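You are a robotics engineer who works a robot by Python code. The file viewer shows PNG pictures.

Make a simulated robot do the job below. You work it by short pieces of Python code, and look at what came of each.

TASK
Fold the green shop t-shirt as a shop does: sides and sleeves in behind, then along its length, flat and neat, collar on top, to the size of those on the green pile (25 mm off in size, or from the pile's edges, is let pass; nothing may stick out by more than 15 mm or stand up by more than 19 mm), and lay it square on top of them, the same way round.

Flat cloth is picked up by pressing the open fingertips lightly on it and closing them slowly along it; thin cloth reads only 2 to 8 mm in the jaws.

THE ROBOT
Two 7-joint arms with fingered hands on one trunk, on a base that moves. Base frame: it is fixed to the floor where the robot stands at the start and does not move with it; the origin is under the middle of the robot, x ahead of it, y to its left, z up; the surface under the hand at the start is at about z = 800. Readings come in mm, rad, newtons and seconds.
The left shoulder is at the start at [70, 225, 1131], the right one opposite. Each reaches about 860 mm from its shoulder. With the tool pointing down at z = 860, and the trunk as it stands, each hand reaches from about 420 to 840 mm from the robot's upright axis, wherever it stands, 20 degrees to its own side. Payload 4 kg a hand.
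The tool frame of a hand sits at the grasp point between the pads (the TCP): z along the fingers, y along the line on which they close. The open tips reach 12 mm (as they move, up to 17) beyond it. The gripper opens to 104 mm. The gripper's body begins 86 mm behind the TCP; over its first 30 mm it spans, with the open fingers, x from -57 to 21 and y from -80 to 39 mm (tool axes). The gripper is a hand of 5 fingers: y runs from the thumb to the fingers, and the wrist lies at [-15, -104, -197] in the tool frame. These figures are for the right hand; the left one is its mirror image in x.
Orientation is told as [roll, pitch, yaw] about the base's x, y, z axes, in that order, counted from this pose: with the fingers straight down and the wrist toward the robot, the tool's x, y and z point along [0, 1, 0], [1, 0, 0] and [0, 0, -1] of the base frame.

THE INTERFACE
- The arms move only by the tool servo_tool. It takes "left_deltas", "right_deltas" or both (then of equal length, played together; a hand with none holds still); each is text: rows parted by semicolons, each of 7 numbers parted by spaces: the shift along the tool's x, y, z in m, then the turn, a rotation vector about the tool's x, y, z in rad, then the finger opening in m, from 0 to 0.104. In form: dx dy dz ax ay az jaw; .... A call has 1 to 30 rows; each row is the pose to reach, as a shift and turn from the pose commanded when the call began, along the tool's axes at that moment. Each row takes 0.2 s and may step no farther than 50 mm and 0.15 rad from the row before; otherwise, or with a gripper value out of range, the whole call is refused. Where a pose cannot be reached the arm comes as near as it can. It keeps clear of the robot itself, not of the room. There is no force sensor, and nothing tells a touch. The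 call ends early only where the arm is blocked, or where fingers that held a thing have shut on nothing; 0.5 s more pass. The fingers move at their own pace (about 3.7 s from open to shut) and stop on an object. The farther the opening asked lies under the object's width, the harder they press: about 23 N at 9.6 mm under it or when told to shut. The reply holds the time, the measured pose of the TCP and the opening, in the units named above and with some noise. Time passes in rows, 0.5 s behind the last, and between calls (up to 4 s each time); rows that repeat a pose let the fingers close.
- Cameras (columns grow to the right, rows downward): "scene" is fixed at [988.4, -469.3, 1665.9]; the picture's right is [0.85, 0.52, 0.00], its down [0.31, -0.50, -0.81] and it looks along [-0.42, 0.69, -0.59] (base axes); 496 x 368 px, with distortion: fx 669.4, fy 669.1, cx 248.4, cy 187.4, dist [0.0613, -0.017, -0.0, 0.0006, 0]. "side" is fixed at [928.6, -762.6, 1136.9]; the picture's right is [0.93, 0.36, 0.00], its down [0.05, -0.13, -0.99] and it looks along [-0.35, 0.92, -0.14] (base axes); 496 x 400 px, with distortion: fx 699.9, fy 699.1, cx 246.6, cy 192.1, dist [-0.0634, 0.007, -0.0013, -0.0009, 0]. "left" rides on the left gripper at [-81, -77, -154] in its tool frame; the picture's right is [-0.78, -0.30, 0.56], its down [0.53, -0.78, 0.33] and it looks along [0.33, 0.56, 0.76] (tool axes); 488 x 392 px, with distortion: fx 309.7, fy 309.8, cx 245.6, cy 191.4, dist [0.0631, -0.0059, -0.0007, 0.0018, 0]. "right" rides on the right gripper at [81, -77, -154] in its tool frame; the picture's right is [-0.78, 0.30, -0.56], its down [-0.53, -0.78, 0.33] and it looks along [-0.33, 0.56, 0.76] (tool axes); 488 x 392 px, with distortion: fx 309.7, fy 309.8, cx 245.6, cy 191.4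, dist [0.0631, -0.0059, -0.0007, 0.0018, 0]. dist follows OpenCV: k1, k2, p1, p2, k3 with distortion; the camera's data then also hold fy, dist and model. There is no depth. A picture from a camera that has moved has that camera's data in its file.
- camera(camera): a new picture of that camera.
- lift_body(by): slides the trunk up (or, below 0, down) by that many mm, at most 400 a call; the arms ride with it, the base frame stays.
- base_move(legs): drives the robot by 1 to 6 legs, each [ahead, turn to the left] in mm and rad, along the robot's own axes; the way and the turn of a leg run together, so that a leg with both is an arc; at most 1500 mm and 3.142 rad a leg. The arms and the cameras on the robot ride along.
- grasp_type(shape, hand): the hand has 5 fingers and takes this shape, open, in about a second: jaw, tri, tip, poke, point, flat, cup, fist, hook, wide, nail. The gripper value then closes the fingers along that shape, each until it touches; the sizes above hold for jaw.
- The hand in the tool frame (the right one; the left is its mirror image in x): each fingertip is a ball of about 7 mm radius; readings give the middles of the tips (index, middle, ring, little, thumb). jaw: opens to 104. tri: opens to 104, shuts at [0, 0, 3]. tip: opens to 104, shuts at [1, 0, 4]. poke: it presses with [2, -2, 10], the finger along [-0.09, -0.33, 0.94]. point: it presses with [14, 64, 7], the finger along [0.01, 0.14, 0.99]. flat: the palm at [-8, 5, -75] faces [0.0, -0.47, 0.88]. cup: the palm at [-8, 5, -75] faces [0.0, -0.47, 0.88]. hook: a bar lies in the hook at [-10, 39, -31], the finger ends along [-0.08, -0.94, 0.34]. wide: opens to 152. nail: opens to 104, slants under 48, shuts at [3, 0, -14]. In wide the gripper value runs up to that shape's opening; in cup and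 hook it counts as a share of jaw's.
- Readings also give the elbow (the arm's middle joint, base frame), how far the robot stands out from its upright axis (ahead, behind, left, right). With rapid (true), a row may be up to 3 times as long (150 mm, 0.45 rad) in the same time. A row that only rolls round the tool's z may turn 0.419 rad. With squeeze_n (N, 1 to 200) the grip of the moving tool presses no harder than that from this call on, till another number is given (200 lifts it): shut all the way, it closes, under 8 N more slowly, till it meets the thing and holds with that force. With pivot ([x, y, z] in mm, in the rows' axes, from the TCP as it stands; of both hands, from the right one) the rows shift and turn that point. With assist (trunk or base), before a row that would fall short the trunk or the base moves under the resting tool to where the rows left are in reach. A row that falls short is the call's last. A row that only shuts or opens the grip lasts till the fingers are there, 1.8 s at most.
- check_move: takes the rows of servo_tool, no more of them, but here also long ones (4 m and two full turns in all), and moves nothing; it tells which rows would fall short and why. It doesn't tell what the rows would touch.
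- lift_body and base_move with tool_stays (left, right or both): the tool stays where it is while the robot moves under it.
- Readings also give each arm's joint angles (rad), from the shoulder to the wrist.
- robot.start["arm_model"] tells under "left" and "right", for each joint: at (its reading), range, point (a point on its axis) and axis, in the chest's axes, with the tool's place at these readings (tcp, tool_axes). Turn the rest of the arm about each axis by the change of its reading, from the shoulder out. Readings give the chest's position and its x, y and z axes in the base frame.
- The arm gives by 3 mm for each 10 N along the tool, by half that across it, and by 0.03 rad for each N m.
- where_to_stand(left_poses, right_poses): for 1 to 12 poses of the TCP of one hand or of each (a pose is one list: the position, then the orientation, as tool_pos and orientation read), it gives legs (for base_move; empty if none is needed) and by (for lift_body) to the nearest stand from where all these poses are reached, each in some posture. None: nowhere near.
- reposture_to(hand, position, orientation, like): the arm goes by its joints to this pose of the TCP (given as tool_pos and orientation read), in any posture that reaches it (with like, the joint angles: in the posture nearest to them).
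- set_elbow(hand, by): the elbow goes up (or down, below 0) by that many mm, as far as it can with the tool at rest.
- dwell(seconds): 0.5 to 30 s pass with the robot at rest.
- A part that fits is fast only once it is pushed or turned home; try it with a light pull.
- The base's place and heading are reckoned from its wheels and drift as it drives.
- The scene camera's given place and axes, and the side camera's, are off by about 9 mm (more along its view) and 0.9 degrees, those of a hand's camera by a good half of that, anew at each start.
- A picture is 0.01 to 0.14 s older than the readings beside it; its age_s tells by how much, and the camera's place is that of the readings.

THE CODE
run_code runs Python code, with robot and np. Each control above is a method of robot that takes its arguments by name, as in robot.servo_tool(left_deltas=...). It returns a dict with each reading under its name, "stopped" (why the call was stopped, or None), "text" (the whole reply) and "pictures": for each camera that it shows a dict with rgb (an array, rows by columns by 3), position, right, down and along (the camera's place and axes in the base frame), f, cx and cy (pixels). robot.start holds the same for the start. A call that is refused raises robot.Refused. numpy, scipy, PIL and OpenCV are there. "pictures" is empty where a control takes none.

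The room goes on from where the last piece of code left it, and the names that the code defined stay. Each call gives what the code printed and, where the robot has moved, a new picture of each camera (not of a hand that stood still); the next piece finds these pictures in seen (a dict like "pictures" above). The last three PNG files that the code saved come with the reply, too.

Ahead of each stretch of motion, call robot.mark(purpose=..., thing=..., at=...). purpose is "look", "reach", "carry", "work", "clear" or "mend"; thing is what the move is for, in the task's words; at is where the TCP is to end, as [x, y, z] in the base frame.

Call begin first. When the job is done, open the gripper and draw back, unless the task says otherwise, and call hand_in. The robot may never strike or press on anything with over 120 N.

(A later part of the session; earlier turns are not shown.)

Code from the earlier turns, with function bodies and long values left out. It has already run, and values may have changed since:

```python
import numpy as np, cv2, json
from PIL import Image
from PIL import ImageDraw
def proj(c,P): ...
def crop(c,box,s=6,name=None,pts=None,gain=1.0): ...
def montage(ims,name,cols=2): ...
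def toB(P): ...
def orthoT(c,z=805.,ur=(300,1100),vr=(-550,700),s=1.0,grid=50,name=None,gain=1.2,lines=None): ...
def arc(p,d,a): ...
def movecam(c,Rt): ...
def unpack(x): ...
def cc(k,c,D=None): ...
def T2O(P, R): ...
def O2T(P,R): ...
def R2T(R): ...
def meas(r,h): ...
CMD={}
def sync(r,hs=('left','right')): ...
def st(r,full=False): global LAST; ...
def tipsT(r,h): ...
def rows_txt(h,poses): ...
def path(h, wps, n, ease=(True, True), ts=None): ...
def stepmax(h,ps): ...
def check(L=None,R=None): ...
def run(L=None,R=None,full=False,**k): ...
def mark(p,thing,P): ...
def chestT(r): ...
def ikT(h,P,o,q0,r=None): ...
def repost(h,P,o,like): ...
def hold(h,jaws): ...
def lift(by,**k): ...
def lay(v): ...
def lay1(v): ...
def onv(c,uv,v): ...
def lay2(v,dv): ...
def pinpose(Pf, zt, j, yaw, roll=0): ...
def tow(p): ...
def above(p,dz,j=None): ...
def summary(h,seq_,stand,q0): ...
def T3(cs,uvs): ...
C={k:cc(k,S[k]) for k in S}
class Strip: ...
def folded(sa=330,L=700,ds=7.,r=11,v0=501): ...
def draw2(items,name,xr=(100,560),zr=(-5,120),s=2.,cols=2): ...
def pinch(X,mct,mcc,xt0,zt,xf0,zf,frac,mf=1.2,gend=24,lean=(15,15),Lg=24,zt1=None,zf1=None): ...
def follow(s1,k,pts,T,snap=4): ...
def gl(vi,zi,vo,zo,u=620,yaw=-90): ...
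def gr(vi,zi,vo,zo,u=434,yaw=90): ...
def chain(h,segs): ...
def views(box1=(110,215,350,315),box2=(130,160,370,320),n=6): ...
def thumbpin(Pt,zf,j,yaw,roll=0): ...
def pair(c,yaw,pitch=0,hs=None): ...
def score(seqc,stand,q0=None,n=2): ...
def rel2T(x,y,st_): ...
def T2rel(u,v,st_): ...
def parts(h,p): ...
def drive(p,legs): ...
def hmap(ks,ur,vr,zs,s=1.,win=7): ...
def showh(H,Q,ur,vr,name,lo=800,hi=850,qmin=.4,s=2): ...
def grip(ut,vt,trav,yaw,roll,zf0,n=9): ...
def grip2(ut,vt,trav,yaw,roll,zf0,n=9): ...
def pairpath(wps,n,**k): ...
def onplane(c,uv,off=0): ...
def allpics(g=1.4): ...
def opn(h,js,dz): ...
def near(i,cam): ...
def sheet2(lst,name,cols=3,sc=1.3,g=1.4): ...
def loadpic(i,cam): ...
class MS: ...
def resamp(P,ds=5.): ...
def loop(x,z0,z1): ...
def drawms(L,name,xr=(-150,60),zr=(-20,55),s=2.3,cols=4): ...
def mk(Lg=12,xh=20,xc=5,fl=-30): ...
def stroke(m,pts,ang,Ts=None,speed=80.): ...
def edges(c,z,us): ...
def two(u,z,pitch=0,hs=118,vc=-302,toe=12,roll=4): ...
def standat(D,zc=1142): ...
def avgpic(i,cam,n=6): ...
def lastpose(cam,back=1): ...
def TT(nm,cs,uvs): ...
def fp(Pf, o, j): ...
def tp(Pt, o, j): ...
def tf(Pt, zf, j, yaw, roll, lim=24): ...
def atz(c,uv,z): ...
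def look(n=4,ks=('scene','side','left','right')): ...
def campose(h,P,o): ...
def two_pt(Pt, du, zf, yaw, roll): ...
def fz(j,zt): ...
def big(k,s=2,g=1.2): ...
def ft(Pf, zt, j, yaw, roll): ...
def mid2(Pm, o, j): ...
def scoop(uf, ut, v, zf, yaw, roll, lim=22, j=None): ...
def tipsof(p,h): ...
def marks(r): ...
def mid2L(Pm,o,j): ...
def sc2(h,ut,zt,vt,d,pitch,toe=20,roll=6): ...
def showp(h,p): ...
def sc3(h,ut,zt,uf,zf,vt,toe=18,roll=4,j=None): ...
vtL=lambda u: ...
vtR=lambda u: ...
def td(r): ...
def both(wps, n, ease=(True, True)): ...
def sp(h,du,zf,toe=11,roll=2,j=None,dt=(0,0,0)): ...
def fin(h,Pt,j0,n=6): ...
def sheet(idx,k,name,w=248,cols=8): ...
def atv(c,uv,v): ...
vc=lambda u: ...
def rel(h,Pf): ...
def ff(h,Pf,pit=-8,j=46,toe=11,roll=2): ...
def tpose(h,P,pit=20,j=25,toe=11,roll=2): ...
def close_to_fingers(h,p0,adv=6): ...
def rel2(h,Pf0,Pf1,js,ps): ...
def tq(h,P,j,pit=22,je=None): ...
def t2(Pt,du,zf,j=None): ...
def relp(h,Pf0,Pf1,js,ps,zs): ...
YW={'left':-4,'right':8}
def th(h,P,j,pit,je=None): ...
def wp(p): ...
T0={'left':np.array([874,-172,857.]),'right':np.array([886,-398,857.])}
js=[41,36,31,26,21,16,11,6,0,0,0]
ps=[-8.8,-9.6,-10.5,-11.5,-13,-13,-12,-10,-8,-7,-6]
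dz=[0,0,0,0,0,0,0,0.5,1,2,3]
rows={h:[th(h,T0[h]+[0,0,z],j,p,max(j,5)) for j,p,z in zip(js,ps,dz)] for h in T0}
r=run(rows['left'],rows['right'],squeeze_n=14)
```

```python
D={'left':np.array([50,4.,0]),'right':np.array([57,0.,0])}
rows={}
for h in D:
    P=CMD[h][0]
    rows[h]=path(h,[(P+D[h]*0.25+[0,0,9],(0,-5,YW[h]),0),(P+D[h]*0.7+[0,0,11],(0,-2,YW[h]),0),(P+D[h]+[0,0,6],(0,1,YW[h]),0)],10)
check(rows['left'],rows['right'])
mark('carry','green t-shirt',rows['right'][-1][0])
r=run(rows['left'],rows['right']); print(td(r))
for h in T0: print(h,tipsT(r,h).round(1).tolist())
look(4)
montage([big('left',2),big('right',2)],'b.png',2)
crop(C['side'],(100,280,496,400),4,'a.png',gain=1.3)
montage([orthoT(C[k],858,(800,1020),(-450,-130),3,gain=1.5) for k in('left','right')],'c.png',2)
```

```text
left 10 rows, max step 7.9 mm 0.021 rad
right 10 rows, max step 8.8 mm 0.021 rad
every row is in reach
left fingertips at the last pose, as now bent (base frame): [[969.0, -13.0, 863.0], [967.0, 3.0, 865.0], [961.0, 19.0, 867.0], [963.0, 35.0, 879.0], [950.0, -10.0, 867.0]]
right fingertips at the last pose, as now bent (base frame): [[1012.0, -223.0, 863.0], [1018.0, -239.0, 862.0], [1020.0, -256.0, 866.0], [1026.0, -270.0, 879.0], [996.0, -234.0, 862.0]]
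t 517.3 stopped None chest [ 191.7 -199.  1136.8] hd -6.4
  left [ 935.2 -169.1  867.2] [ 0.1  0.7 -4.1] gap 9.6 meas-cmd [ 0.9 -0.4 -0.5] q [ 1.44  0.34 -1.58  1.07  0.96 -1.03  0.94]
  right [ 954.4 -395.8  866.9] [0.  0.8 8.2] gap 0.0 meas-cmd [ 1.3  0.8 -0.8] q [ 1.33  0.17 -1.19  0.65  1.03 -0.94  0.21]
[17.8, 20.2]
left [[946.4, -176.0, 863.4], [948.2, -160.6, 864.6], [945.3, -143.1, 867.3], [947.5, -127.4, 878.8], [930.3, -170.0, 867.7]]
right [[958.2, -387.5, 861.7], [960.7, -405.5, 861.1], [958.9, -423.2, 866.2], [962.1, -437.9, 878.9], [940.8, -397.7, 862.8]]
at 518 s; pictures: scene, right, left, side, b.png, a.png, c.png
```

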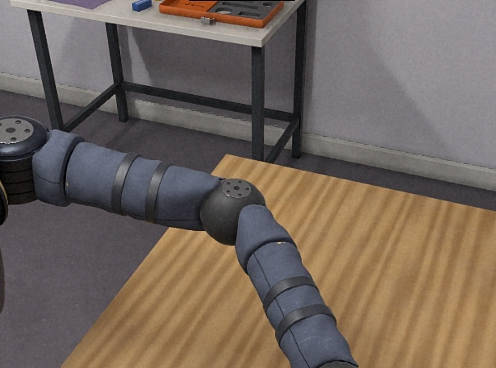

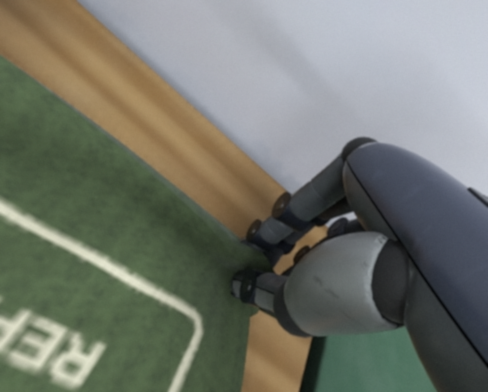

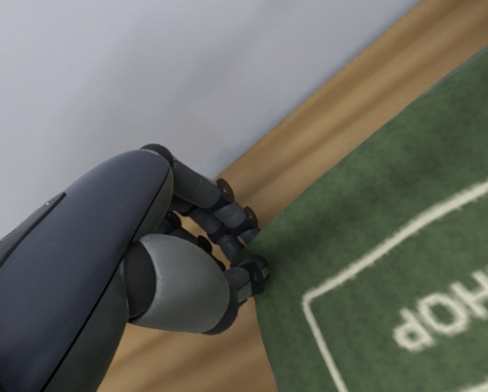

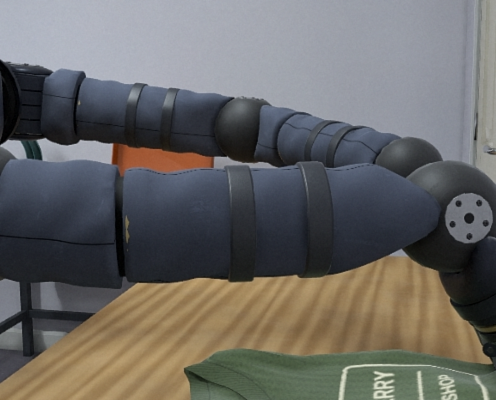

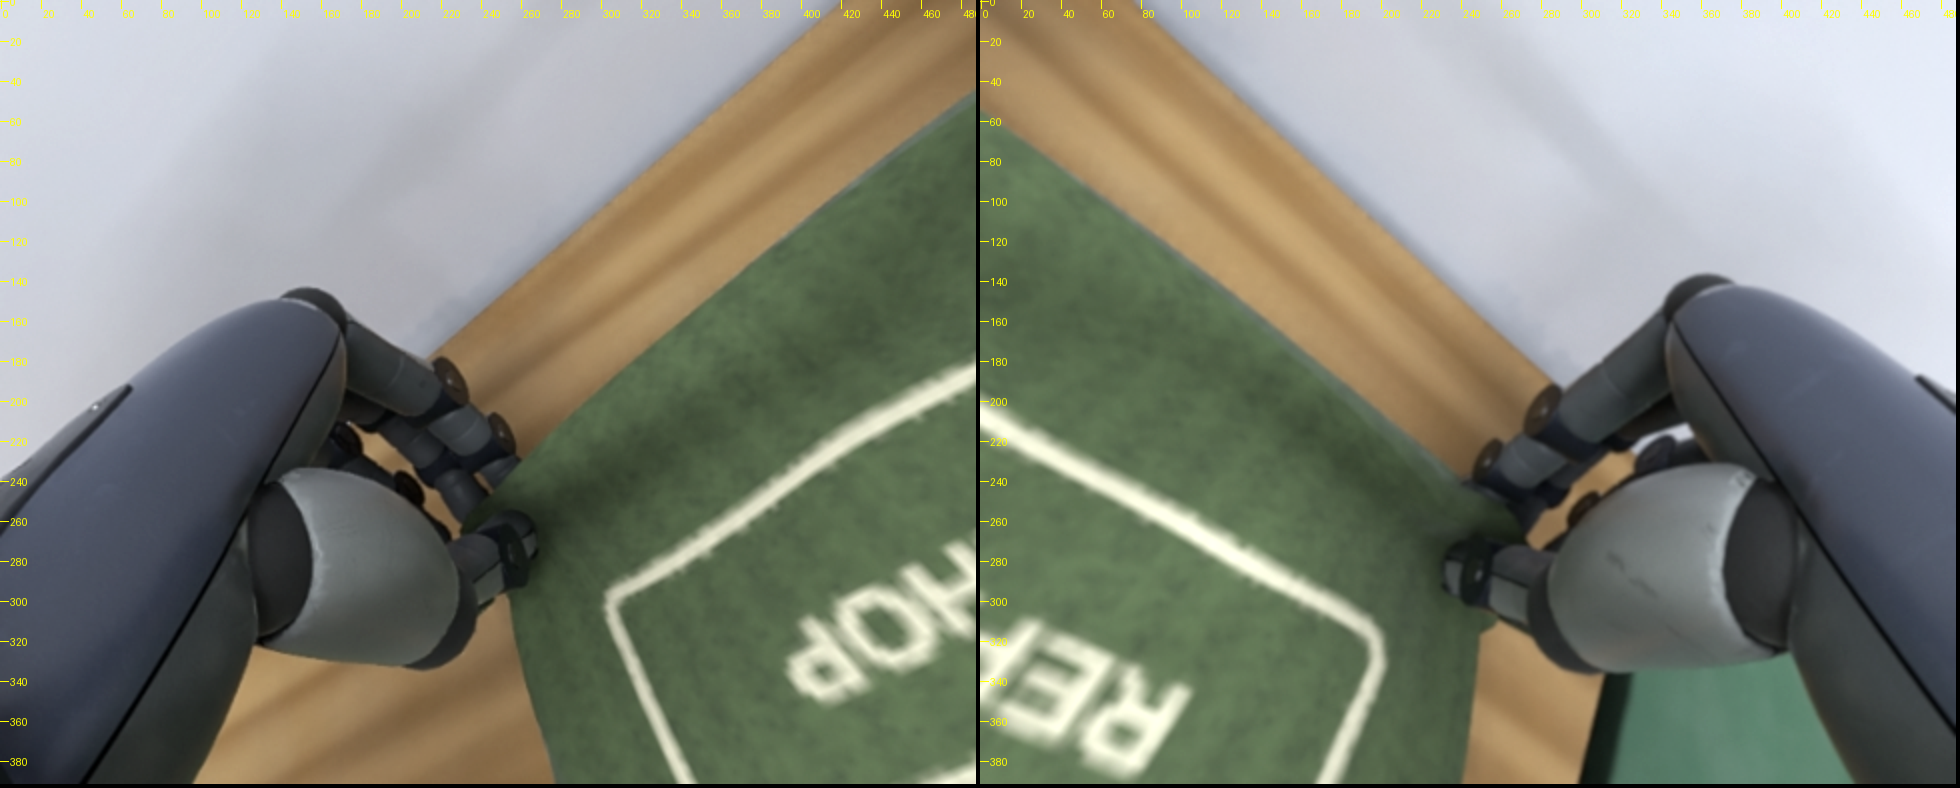

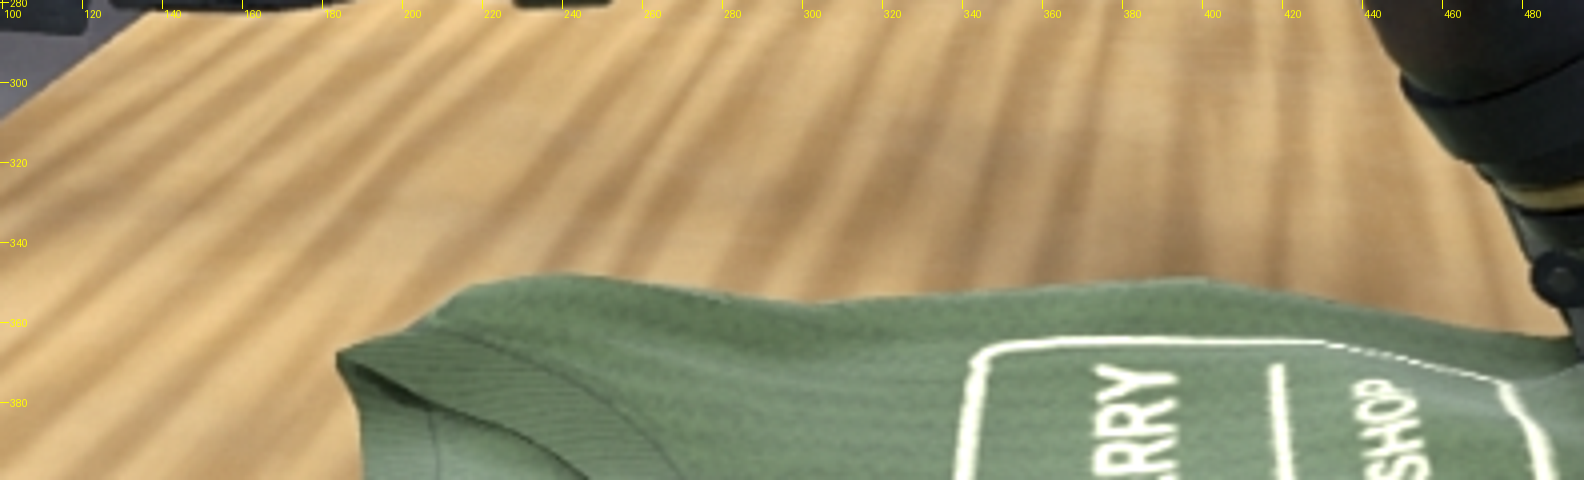

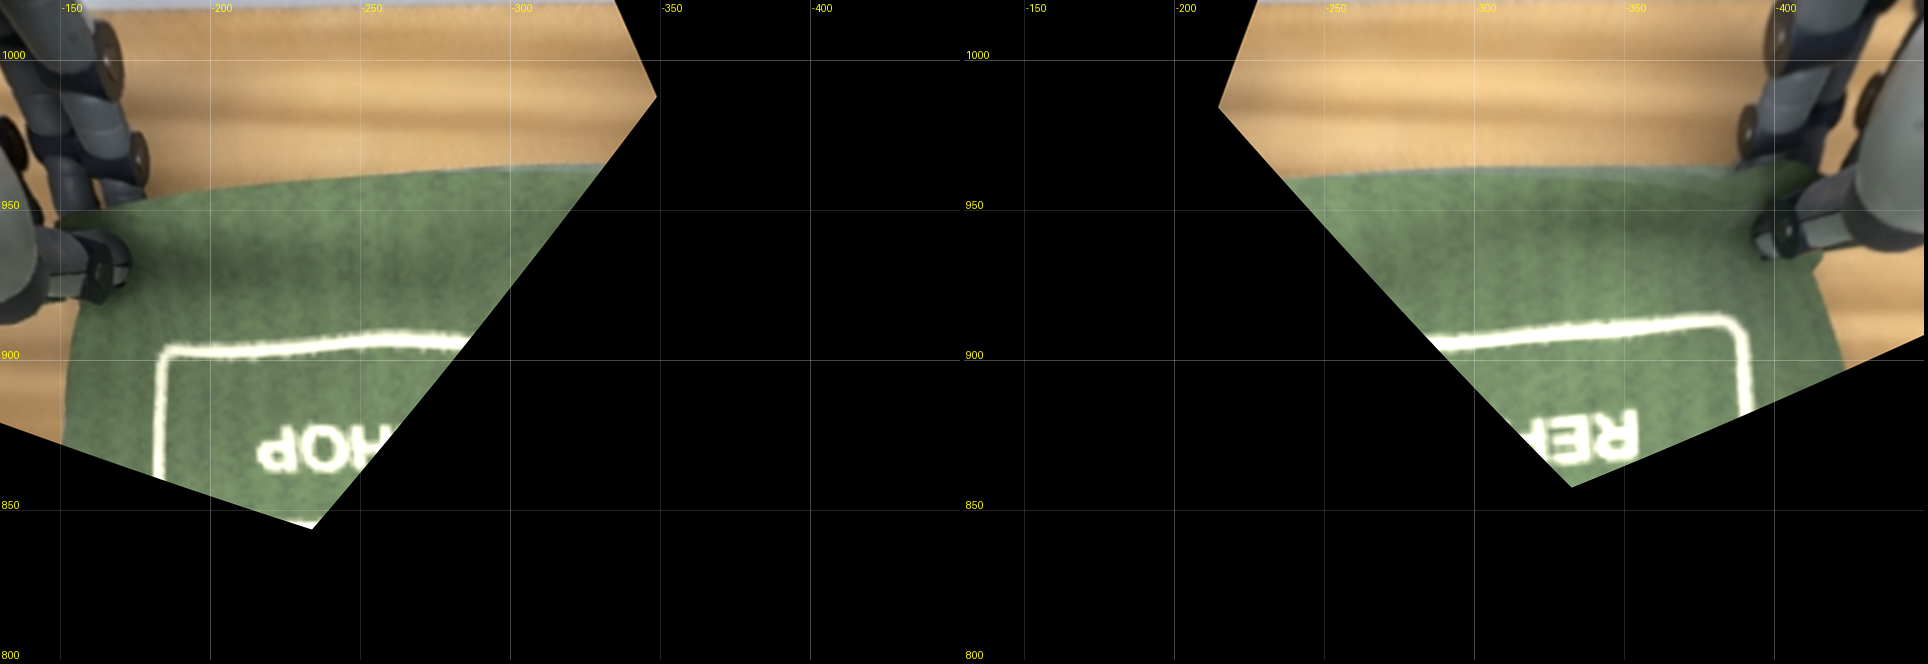

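```python
C26=dict(C)
S=C['side']
print(atv(S,(140,370),-232),atv(S,(183.5,368),-232))
print('print near L', atv(S,(294,362),-202),atv(S,(345,368),-202))
for uv in [(215,352),(240,348),(300,355),(350,352),(400,349),(460,360)]: print(uv,atv(S,uv,-165))
for uv in [(165,358),(200,349),(260,351),(300,352),(350,340),(400,334),(440,337)]: print('old',uv,atv(S,uv,-165))
```

```text
[ 553.  -232.   853.7] [ 601.  -232.   859.6]
print near L [ 712.4 -202.   863.3] [ 765.6 -202.   860.4]
(215, 352) [ 618.  -165.   854.1]
(240, 348) [ 646.9 -165.   860.7]
(300, 355) [ 714.6 -165.   857.3]
(350, 352) [ 768.6 -165.   864.6]
(400, 349) [ 822.1 -165.   871.3]
(460, 360) [ 885.4 -165.   863.1]
old (165, 358) [ 558.8 -165.   842.4]
old (200, 349) [ 600.3 -165.   856.3]
old (260, 351) [ 669.7 -165.   858.8]
old (300, 352) [ 714.1 -165.   861. ]
old (350, 340) [ 768.6 -165.   878.2]
old (400, 334) [ 821.5 -165.   888.3]
old (440, 337) [ 863.  -165.   887.3]
at 518 s; pictures: none, as the robot has not moved
```

```python
T1={'left':np.array([931,-170,857.]),'right':np.array([940,-398,857.])}
rows={}
for h in T1:
    s=1 if h=='right' else -1
    j0=5
    A=[th(h,T1[h]+[-2,0,6],0,2,j0),th(h,T1[h]+[-1,0,2],0,3,j0)]
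    A+= [th(h,T1[h]+[x,0,0],j,p,max(j,j0)) for j,p,x in zip([8,14,20,26,32,38,43,46],[4,6,8,10,12,14,15,16],[0,0,0,0,0,0,0,0])]
    A+= [th(h,T1[h]+[0,0,z],46,16) for z in (0,5,14,28)]
    rows[h]=A
    showp(h,A[-1])
check(rows['left'],rows['right'])
mark('clear','green t-shirt',(800,-386,1015))
r=run(rows['left'],rows['right']); print(td(r))
look(4); C27=dict(C)
montage([big('left',2),big('right',2)],'b.png',2)
crop(C['side'],(100,280,496,400),4,'a.png',gain=1.3)
```

```text
left [ 959.5 -172.   896.1] 46.0 idx [ 989.4 -180.1  900.9] mid [ 990.5 -163.1  900.9] th [ 931. -170.  885.]
right [ 968.3 -394.   896.1] 46.0 idx [ 997.5 -383.9  900.9] mid [ 999.9 -400.7  900.9] th [ 940. -398.  885.]
left 14 rows, max step 14.0 mm 0.035 rad
right 14 rows, max step 14.0 mm 0.035 rad
every row is in reach
left fingertips at the last pose, as now bent (base frame): [[994.0, -12.0, 895.0], [992.0, 3.0, 896.0], [985.0, 20.0, 898.0], [983.0, 35.0, 910.0], [976.0, -9.0, 894.0]]
right fingertips at the last pose, as now bent (base frame): [[1032.0, -219.0, 892.0], [1035.0, -232.0, 891.0], [1035.0, -251.0, 894.0], [1038.0, -266.0, 907.0], [1014.0, -228.0, 887.0]]
t 520.7 stopped None chest [ 191.7 -198.8 1137.6] hd -6.4
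  left [ 960.5 -172.7  894.5] [ 0.  16.  -4.2] gap 45.1 meas-cmd [ 1.  -0.7 -1.6] q [ 1.44  0.39 -1.61  1.2   0.64 -0.93  1.2 ]
  right [ 969.2 -393.3  895. ] [-0. 16.  8.] gap 45.9 meas-cmd [ 0.9  0.7 -1.1] q [ 1.28  0.32 -1.22  0.95  0.82 -0.74  0.48]
[61.2, 61.0]
at 521 s; pictures: scene, right, left, side, b.png, a.png
```

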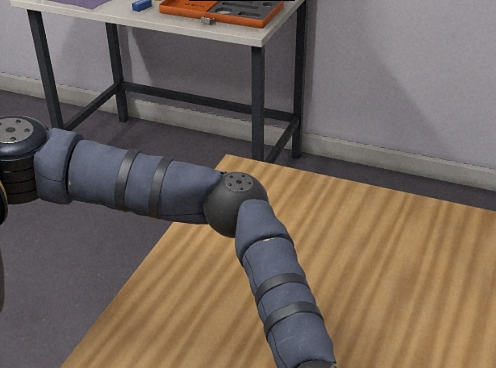

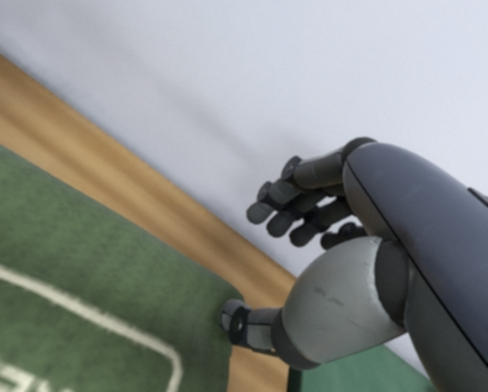

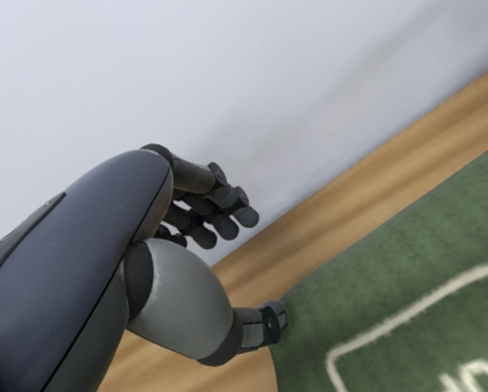

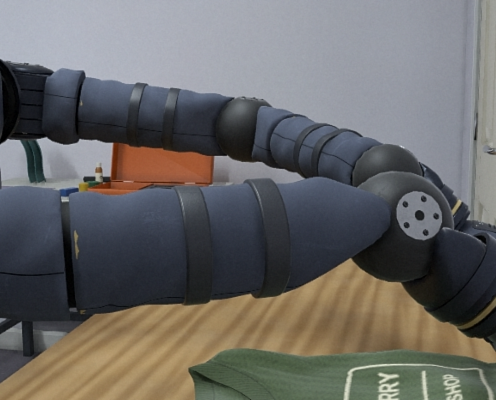

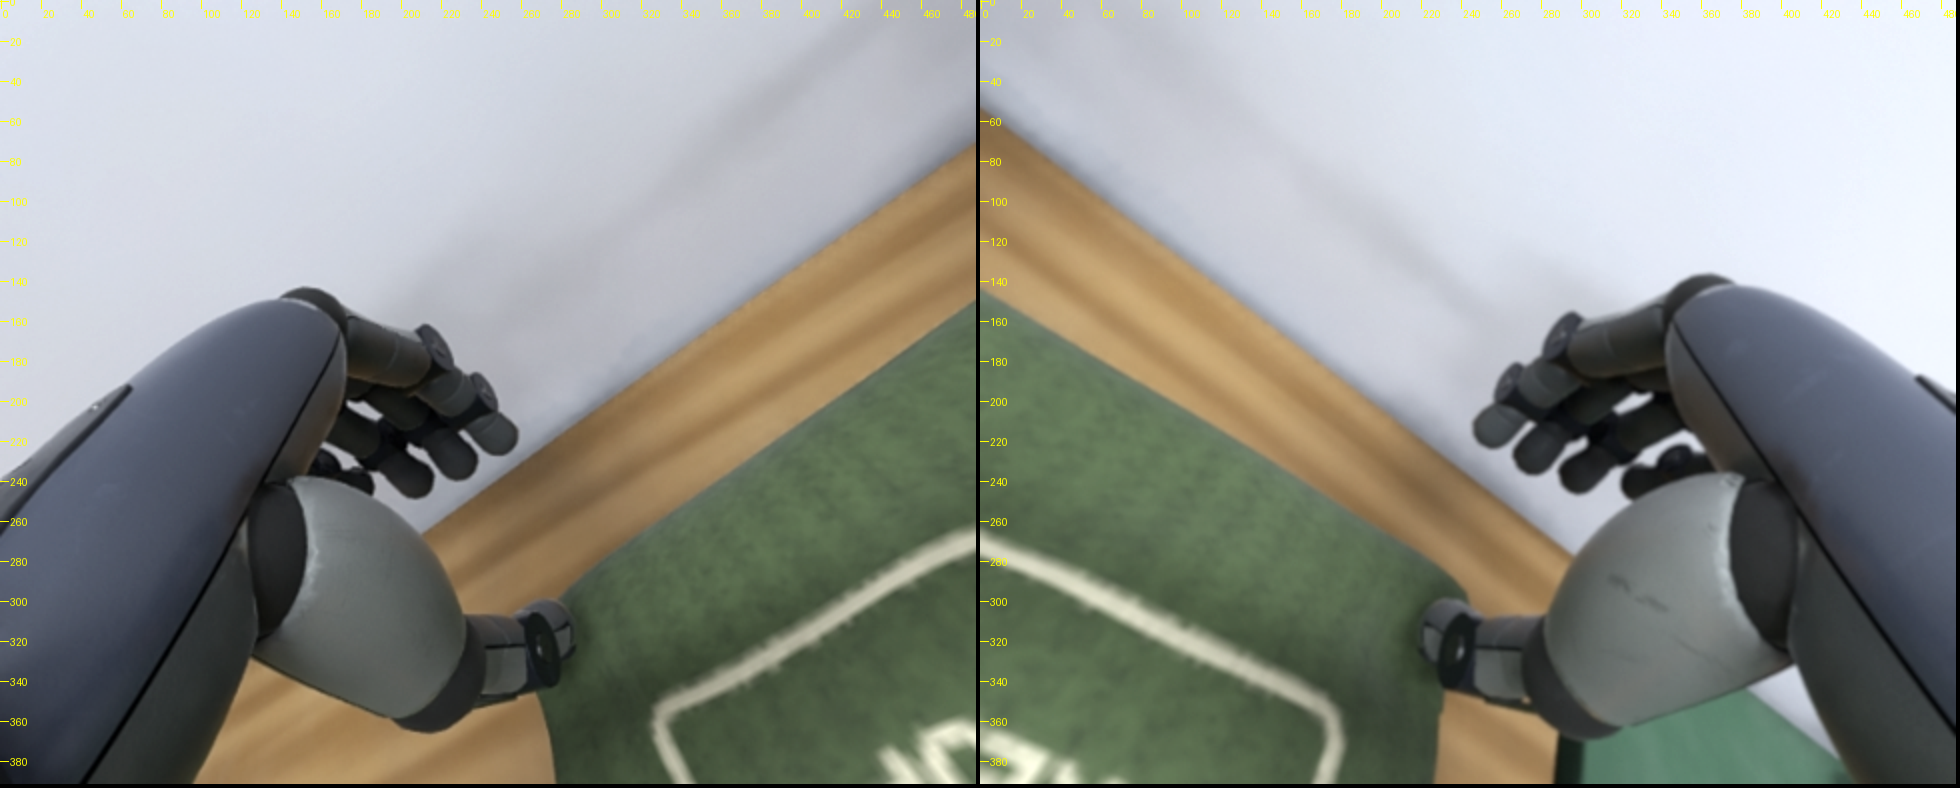

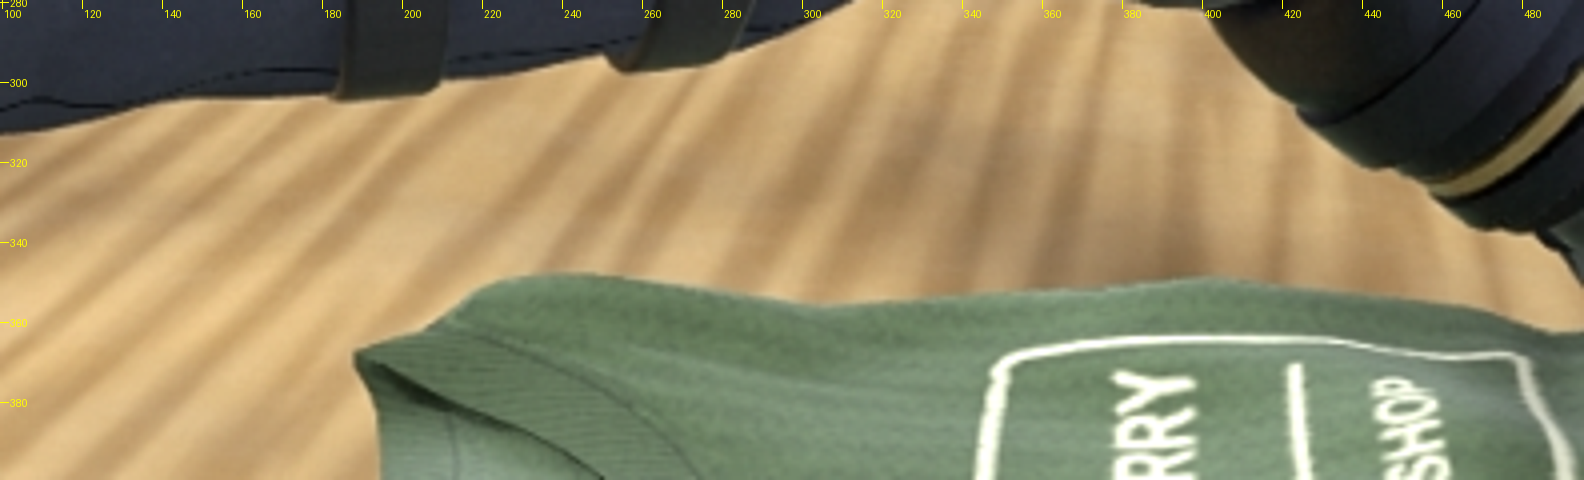

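```python
L,R=both([(925,930,-285,106,960,6,7,2,52),(830,830,-289,98,1020,-10,10,4,60)],9)
check(L,R)
r=run(L,R)
look(6); C28=dict(C)
montage([big('left',2),big('right',2)],'b.png',2)
ur,vr=(720,1020),(-450,-130)
H,Q=hmap(('left','right'),ur,vr,np.arange(832,900,1.),win=6)
a=showh(H,Q,ur,vr,None,840,890,.4,3)
montage([a,crop(C['side'],(160,280,496,400),2,gain=1.3)],'a.png',2)
montage([orthoT(C[k],862,(720,1020),(-450,-130),3,gain=1.5) for k in('left','right')],'c.png',2)
```

```text
left 9 rows, max step 31.1 mm 0.079 rad
right 9 rows, max step 31.9 mm 0.078 rad
every row is in reach
left fingertips at the last pose, as now bent (base frame): [[884.0, -54.0, 1011.0], [885.0, -37.0, 1009.0], [885.0, -20.0, 1012.0], [889.0, -4.0, 1023.0], [824.0, -48.0, 1022.0]]
right fingertips at the last pose, as now bent (base frame): [[914.0, -225.0, 1010.0], [919.0, -241.0, 1009.0], [926.0, -256.0, 1012.0], [935.0, -270.0, 1022.0], [858.0, -251.0, 1022.0]]
t 522.9 stopped None chest [ 191.8 -199.  1136.9] hd -6.4
  left [ 831.3 -191.  1019.2] [ -4.1  -9.7 -10. ] gap 59.6 meas-cmd [ 1.3  0.  -0.8] q [ 1.69  0.45 -1.47  1.39  1.32 -1.39  0.92]
  right [ 831.4 -387.4 1019.6] [  3.8 -10.    9.8] gap 59.9 meas-cmd [ 1.4 -0.4 -0.4] q [ 1.51  0.44 -1.14  1.26  1.22 -1.48  0.49]
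at 523 s; pictures: scene, right, left, side, b.png, a.png, c.png
```

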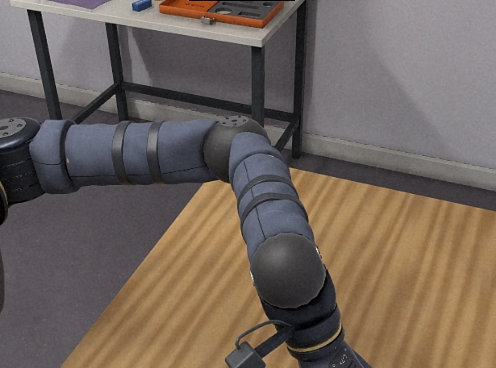

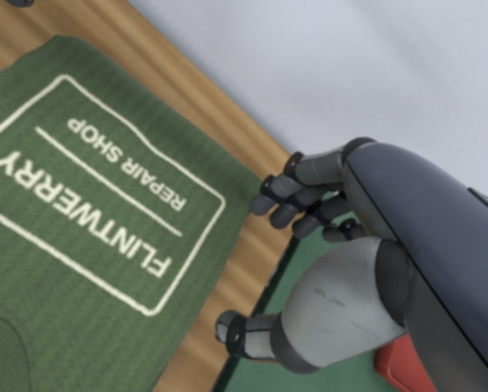

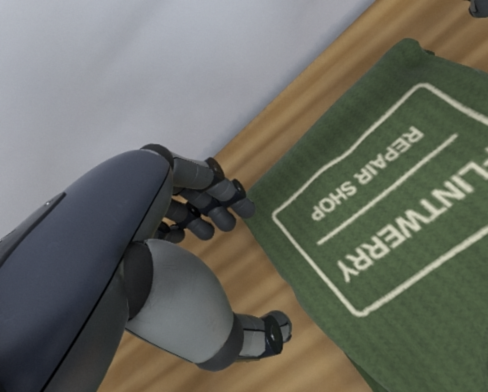

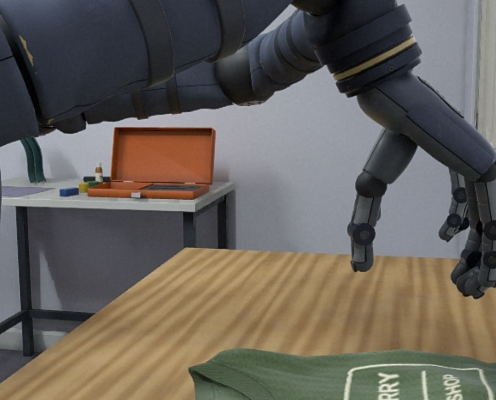

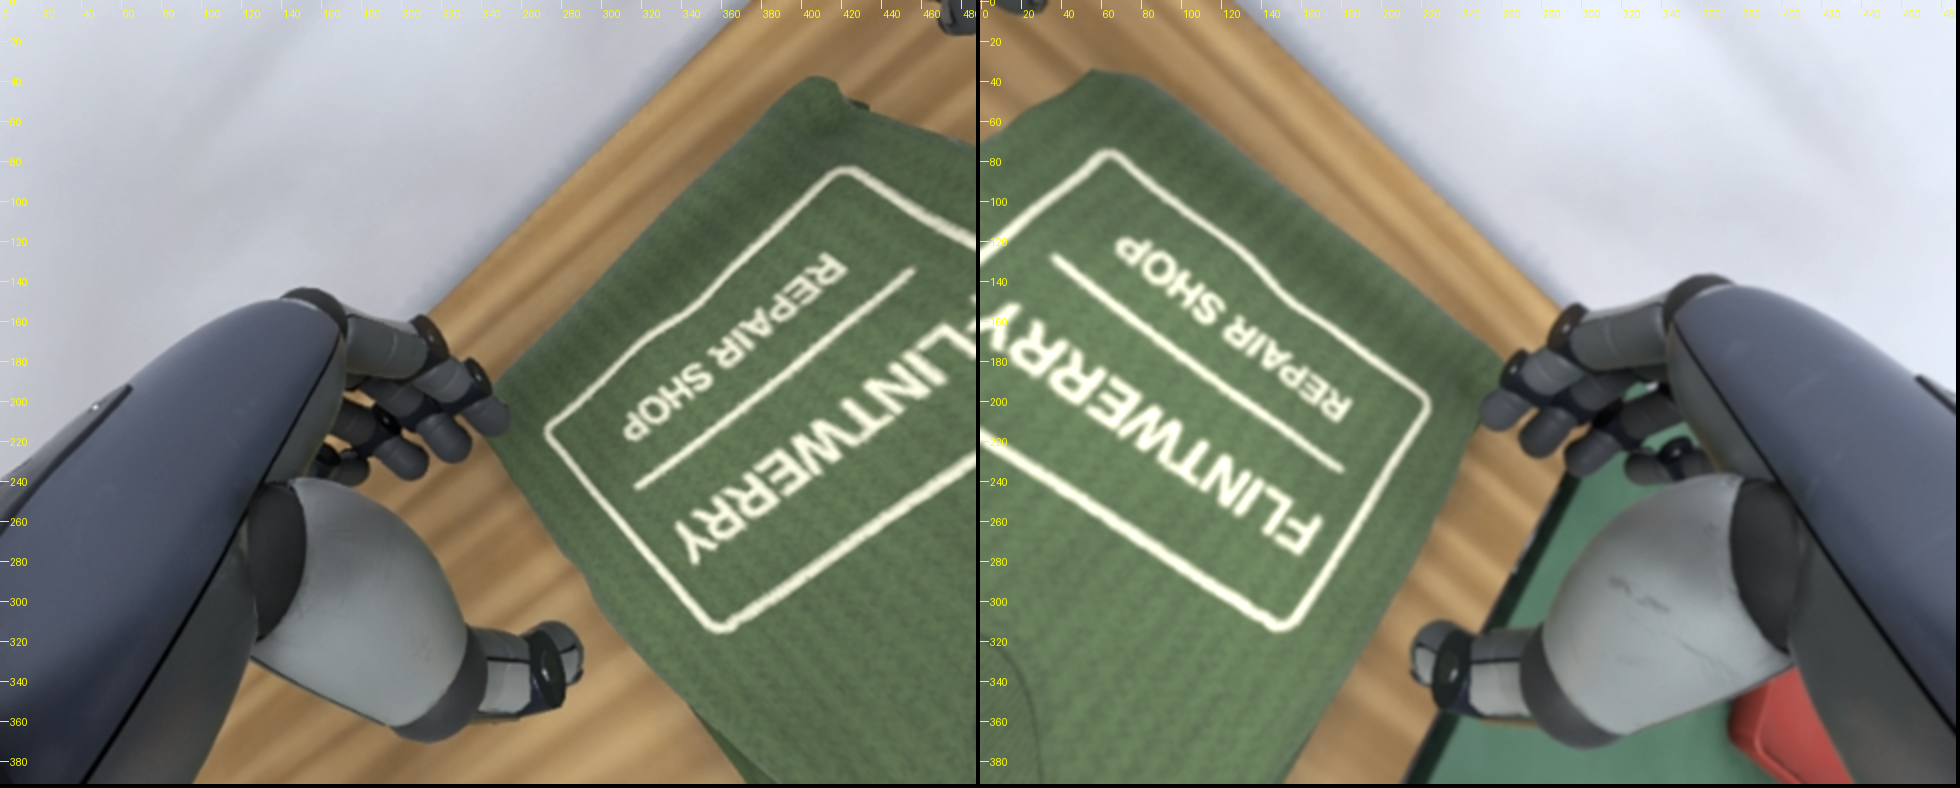

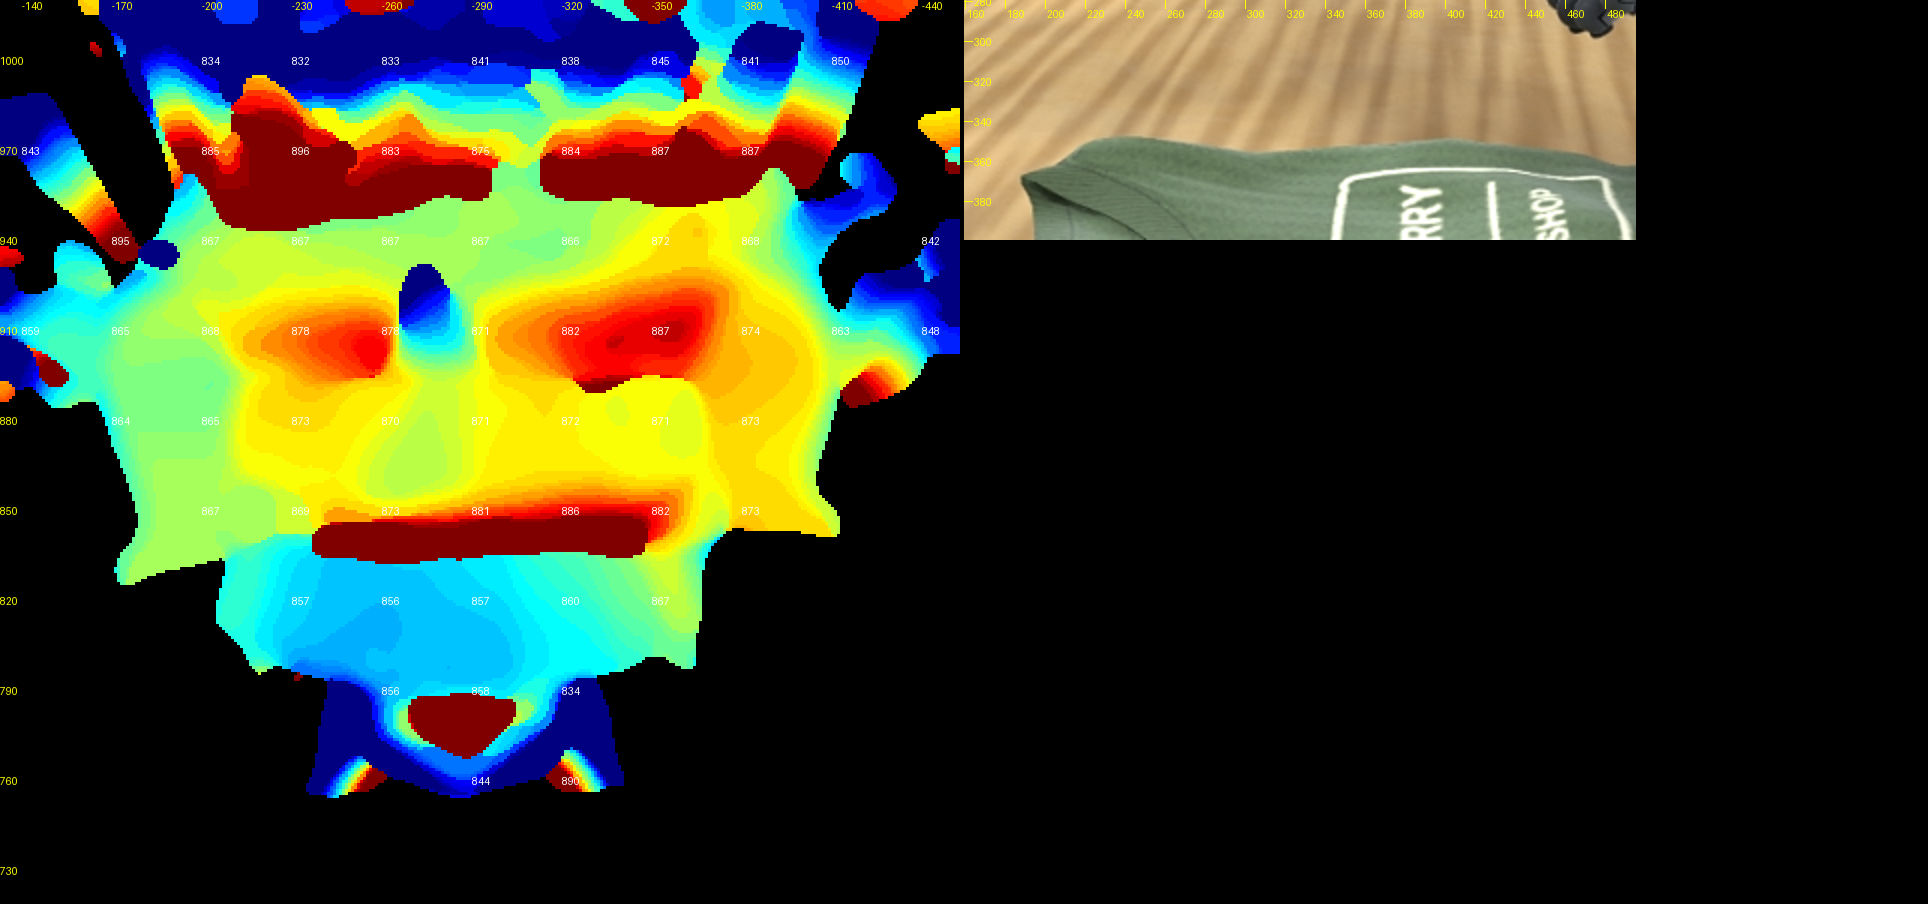

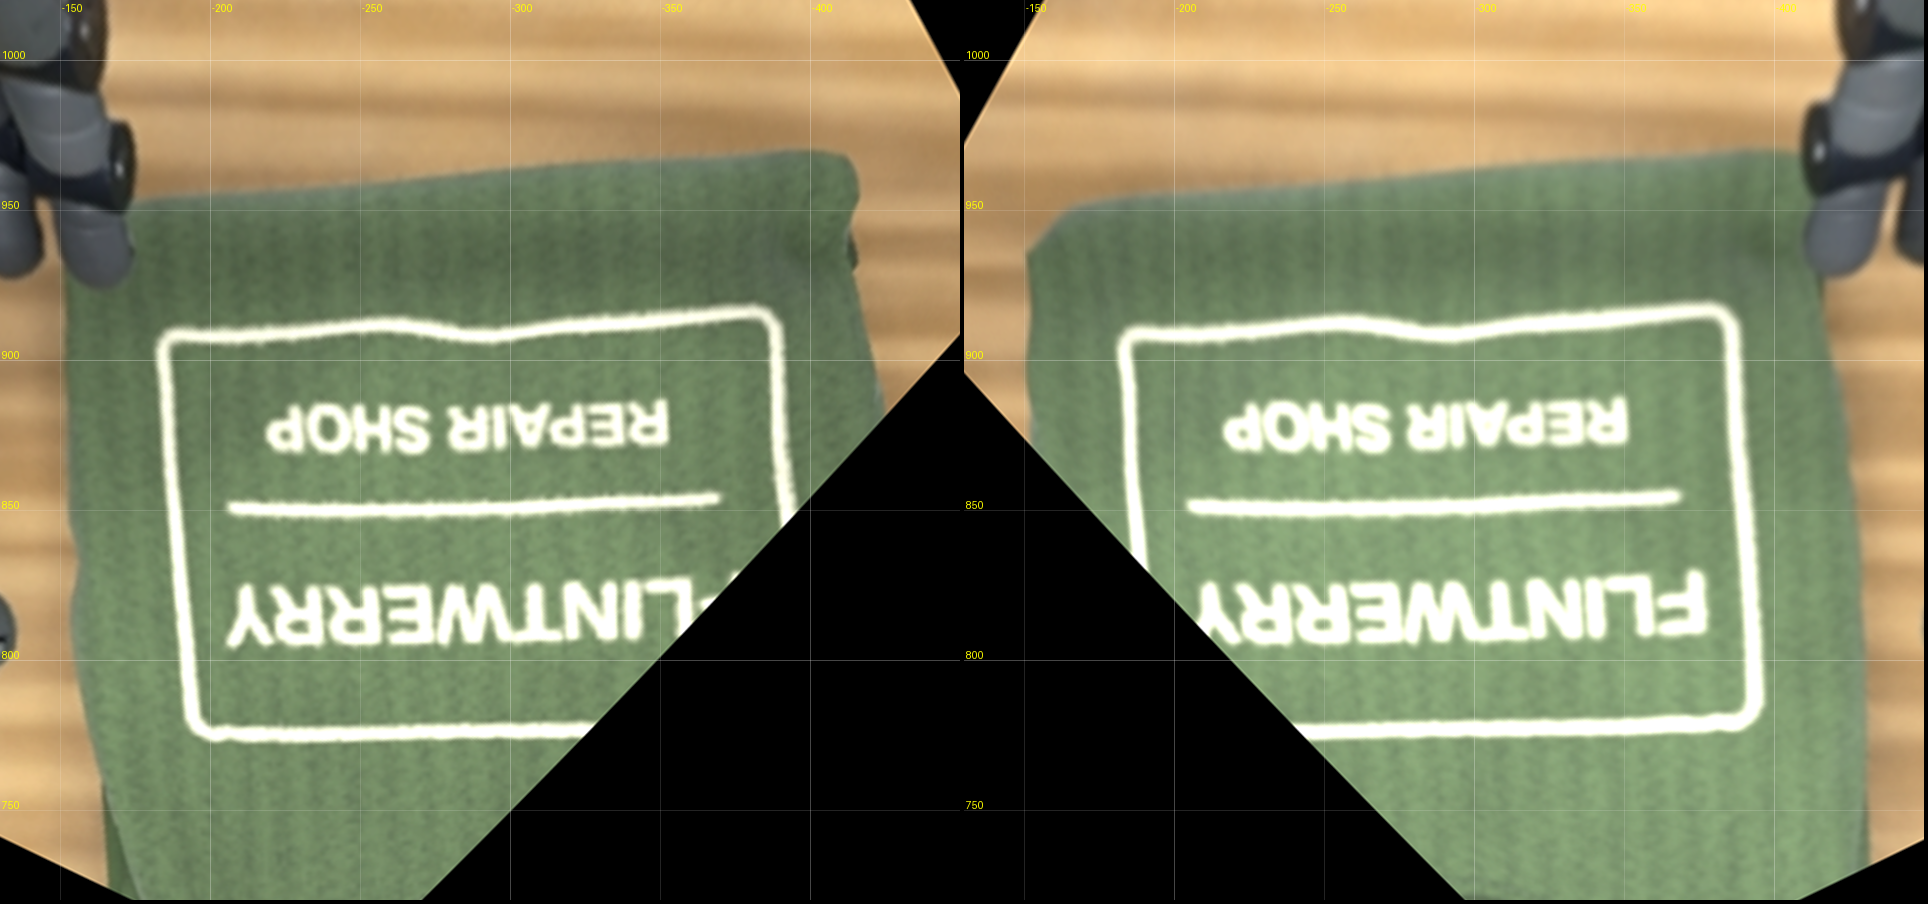

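```python
from scipy.ndimage import gaussian_filter, binary_erosion
def hmap2(cs,ur,vr,zs,win=6,sm=1.2,clip=2.0):
    sc=[]
    us=np.arange(ur[1],ur[0],-1.); vs=np.arange(vr[1],vr[0],-1.)
    U,V=np.meshgrid(us,vs,indexing='ij')
    for z in zs:
        ims=[];ms=[]
        for c in cs:
            uv=proj(c,toB(np.stack([U,V,np.full_like(U,z)],-1))).astype(np.float32)
            rgb=cv2.remap(c['rgb'].astype(np.float32),uv[...,0],uv[...,1],cv2.INTER_CUBIC)
            m=((rgb[...,1]>rgb[...,0]*1.08)&(rgb[...,1]>rgb[...,2]*1.1))|((rgb[...,1]>rgb[...,0]*0.99)&(rgb[...,1]>110)&(rgb[...,1]>rgb[...,2]*1.05))
            m=binary_erosion(m,iterations=3)
            g=np.log(np.maximum(rgb[...,1],1)+5)*100
            g=gaussian_filter(g,sm,order=(0,1))
            g=np.tanh(g/clip)*m; ims.append(g); ms.append(m)
        t=0;w=0
        for i in range(len(ims)):
            for j in range(i):
                mm=ms[i]&ms[j]; cov=gaussian_filter(mm.astype(float),win)
                a,b=ims[i]*mm,ims[j]*mm
                n=gaussian_filter(a*b,win)/np.sqrt(gaussian_filter(a**2,win)*gaussian_filter(b**2,win)+1e-7)
                ww=np.clip(cov*2,0,1)*(cov>.25); t=t+n*ww; w=w+ww
        sc.append(t/np.maximum(w,1))
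    sc=np.array(sc); return np.array(zs)[sc.argmax(0)],sc.max(0)
def showh2(H,Q,ur,vr,name,lo=840,hi=885,qmin=.4,s=3,step=15):
    im=cv2.applyColorMap(np.clip((H-lo)/(hi-lo)*255,0,255).astype(np.uint8),cv2.COLORMAP_JET)[...,::-1].copy(); im[Q<qmin]=0
    I=Image.fromarray(im).resize((im.shape[1]*s,im.shape[0]*s),Image.NEAREST); d=ImageDraw.Draw(I)
    for u in range(ur[0]+10,ur[1],step):
        for v in range(vr[0]+10,vr[1],step):
            i,j=ur[1]-u,vr[1]-v
            if Q[i,j]>qmin: d.text((j*s-8,i*s-5),'%d'%H[i,j],fill='black' if lo+.3*(hi-lo)<H[i,j]<lo+.8*(hi-lo) else 'white')
    for u in range(ur[0]+10,ur[1],step): d.text((0,(ur[1]-u)*s-5),str(u),fill='yellow')
    for v in range(vr[0]+10,vr[1],2*step): d.text(((vr[1]-v)*s-8,0),str(v),fill='yellow')
    if name: I.save(name)
    return I
ur,vr=(740,1000),(-450,-130)
H,Q=hmap2([C28['left'],C28['right']],ur,vr,np.arange(836,895,1.))
a=showh2(H,Q,ur,vr,None)
H2,Q2=hmap2([C28['left'],C28['right'],C27['left'],C27['right']],ur,vr,np.arange(836,895,1.))
b=showh2(H2,Q2,ur,vr,None,qmin=.3)
montage([a,b],'a.png',2)
montage([crop(C28['left'],(370,20,488,130),8,gain=1.7),crop(C28['right'],(0,20,118,130),8,gain=1.7)],'b.png',2)
```

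```text
at 523 s; pictures: a.png, b.png
```

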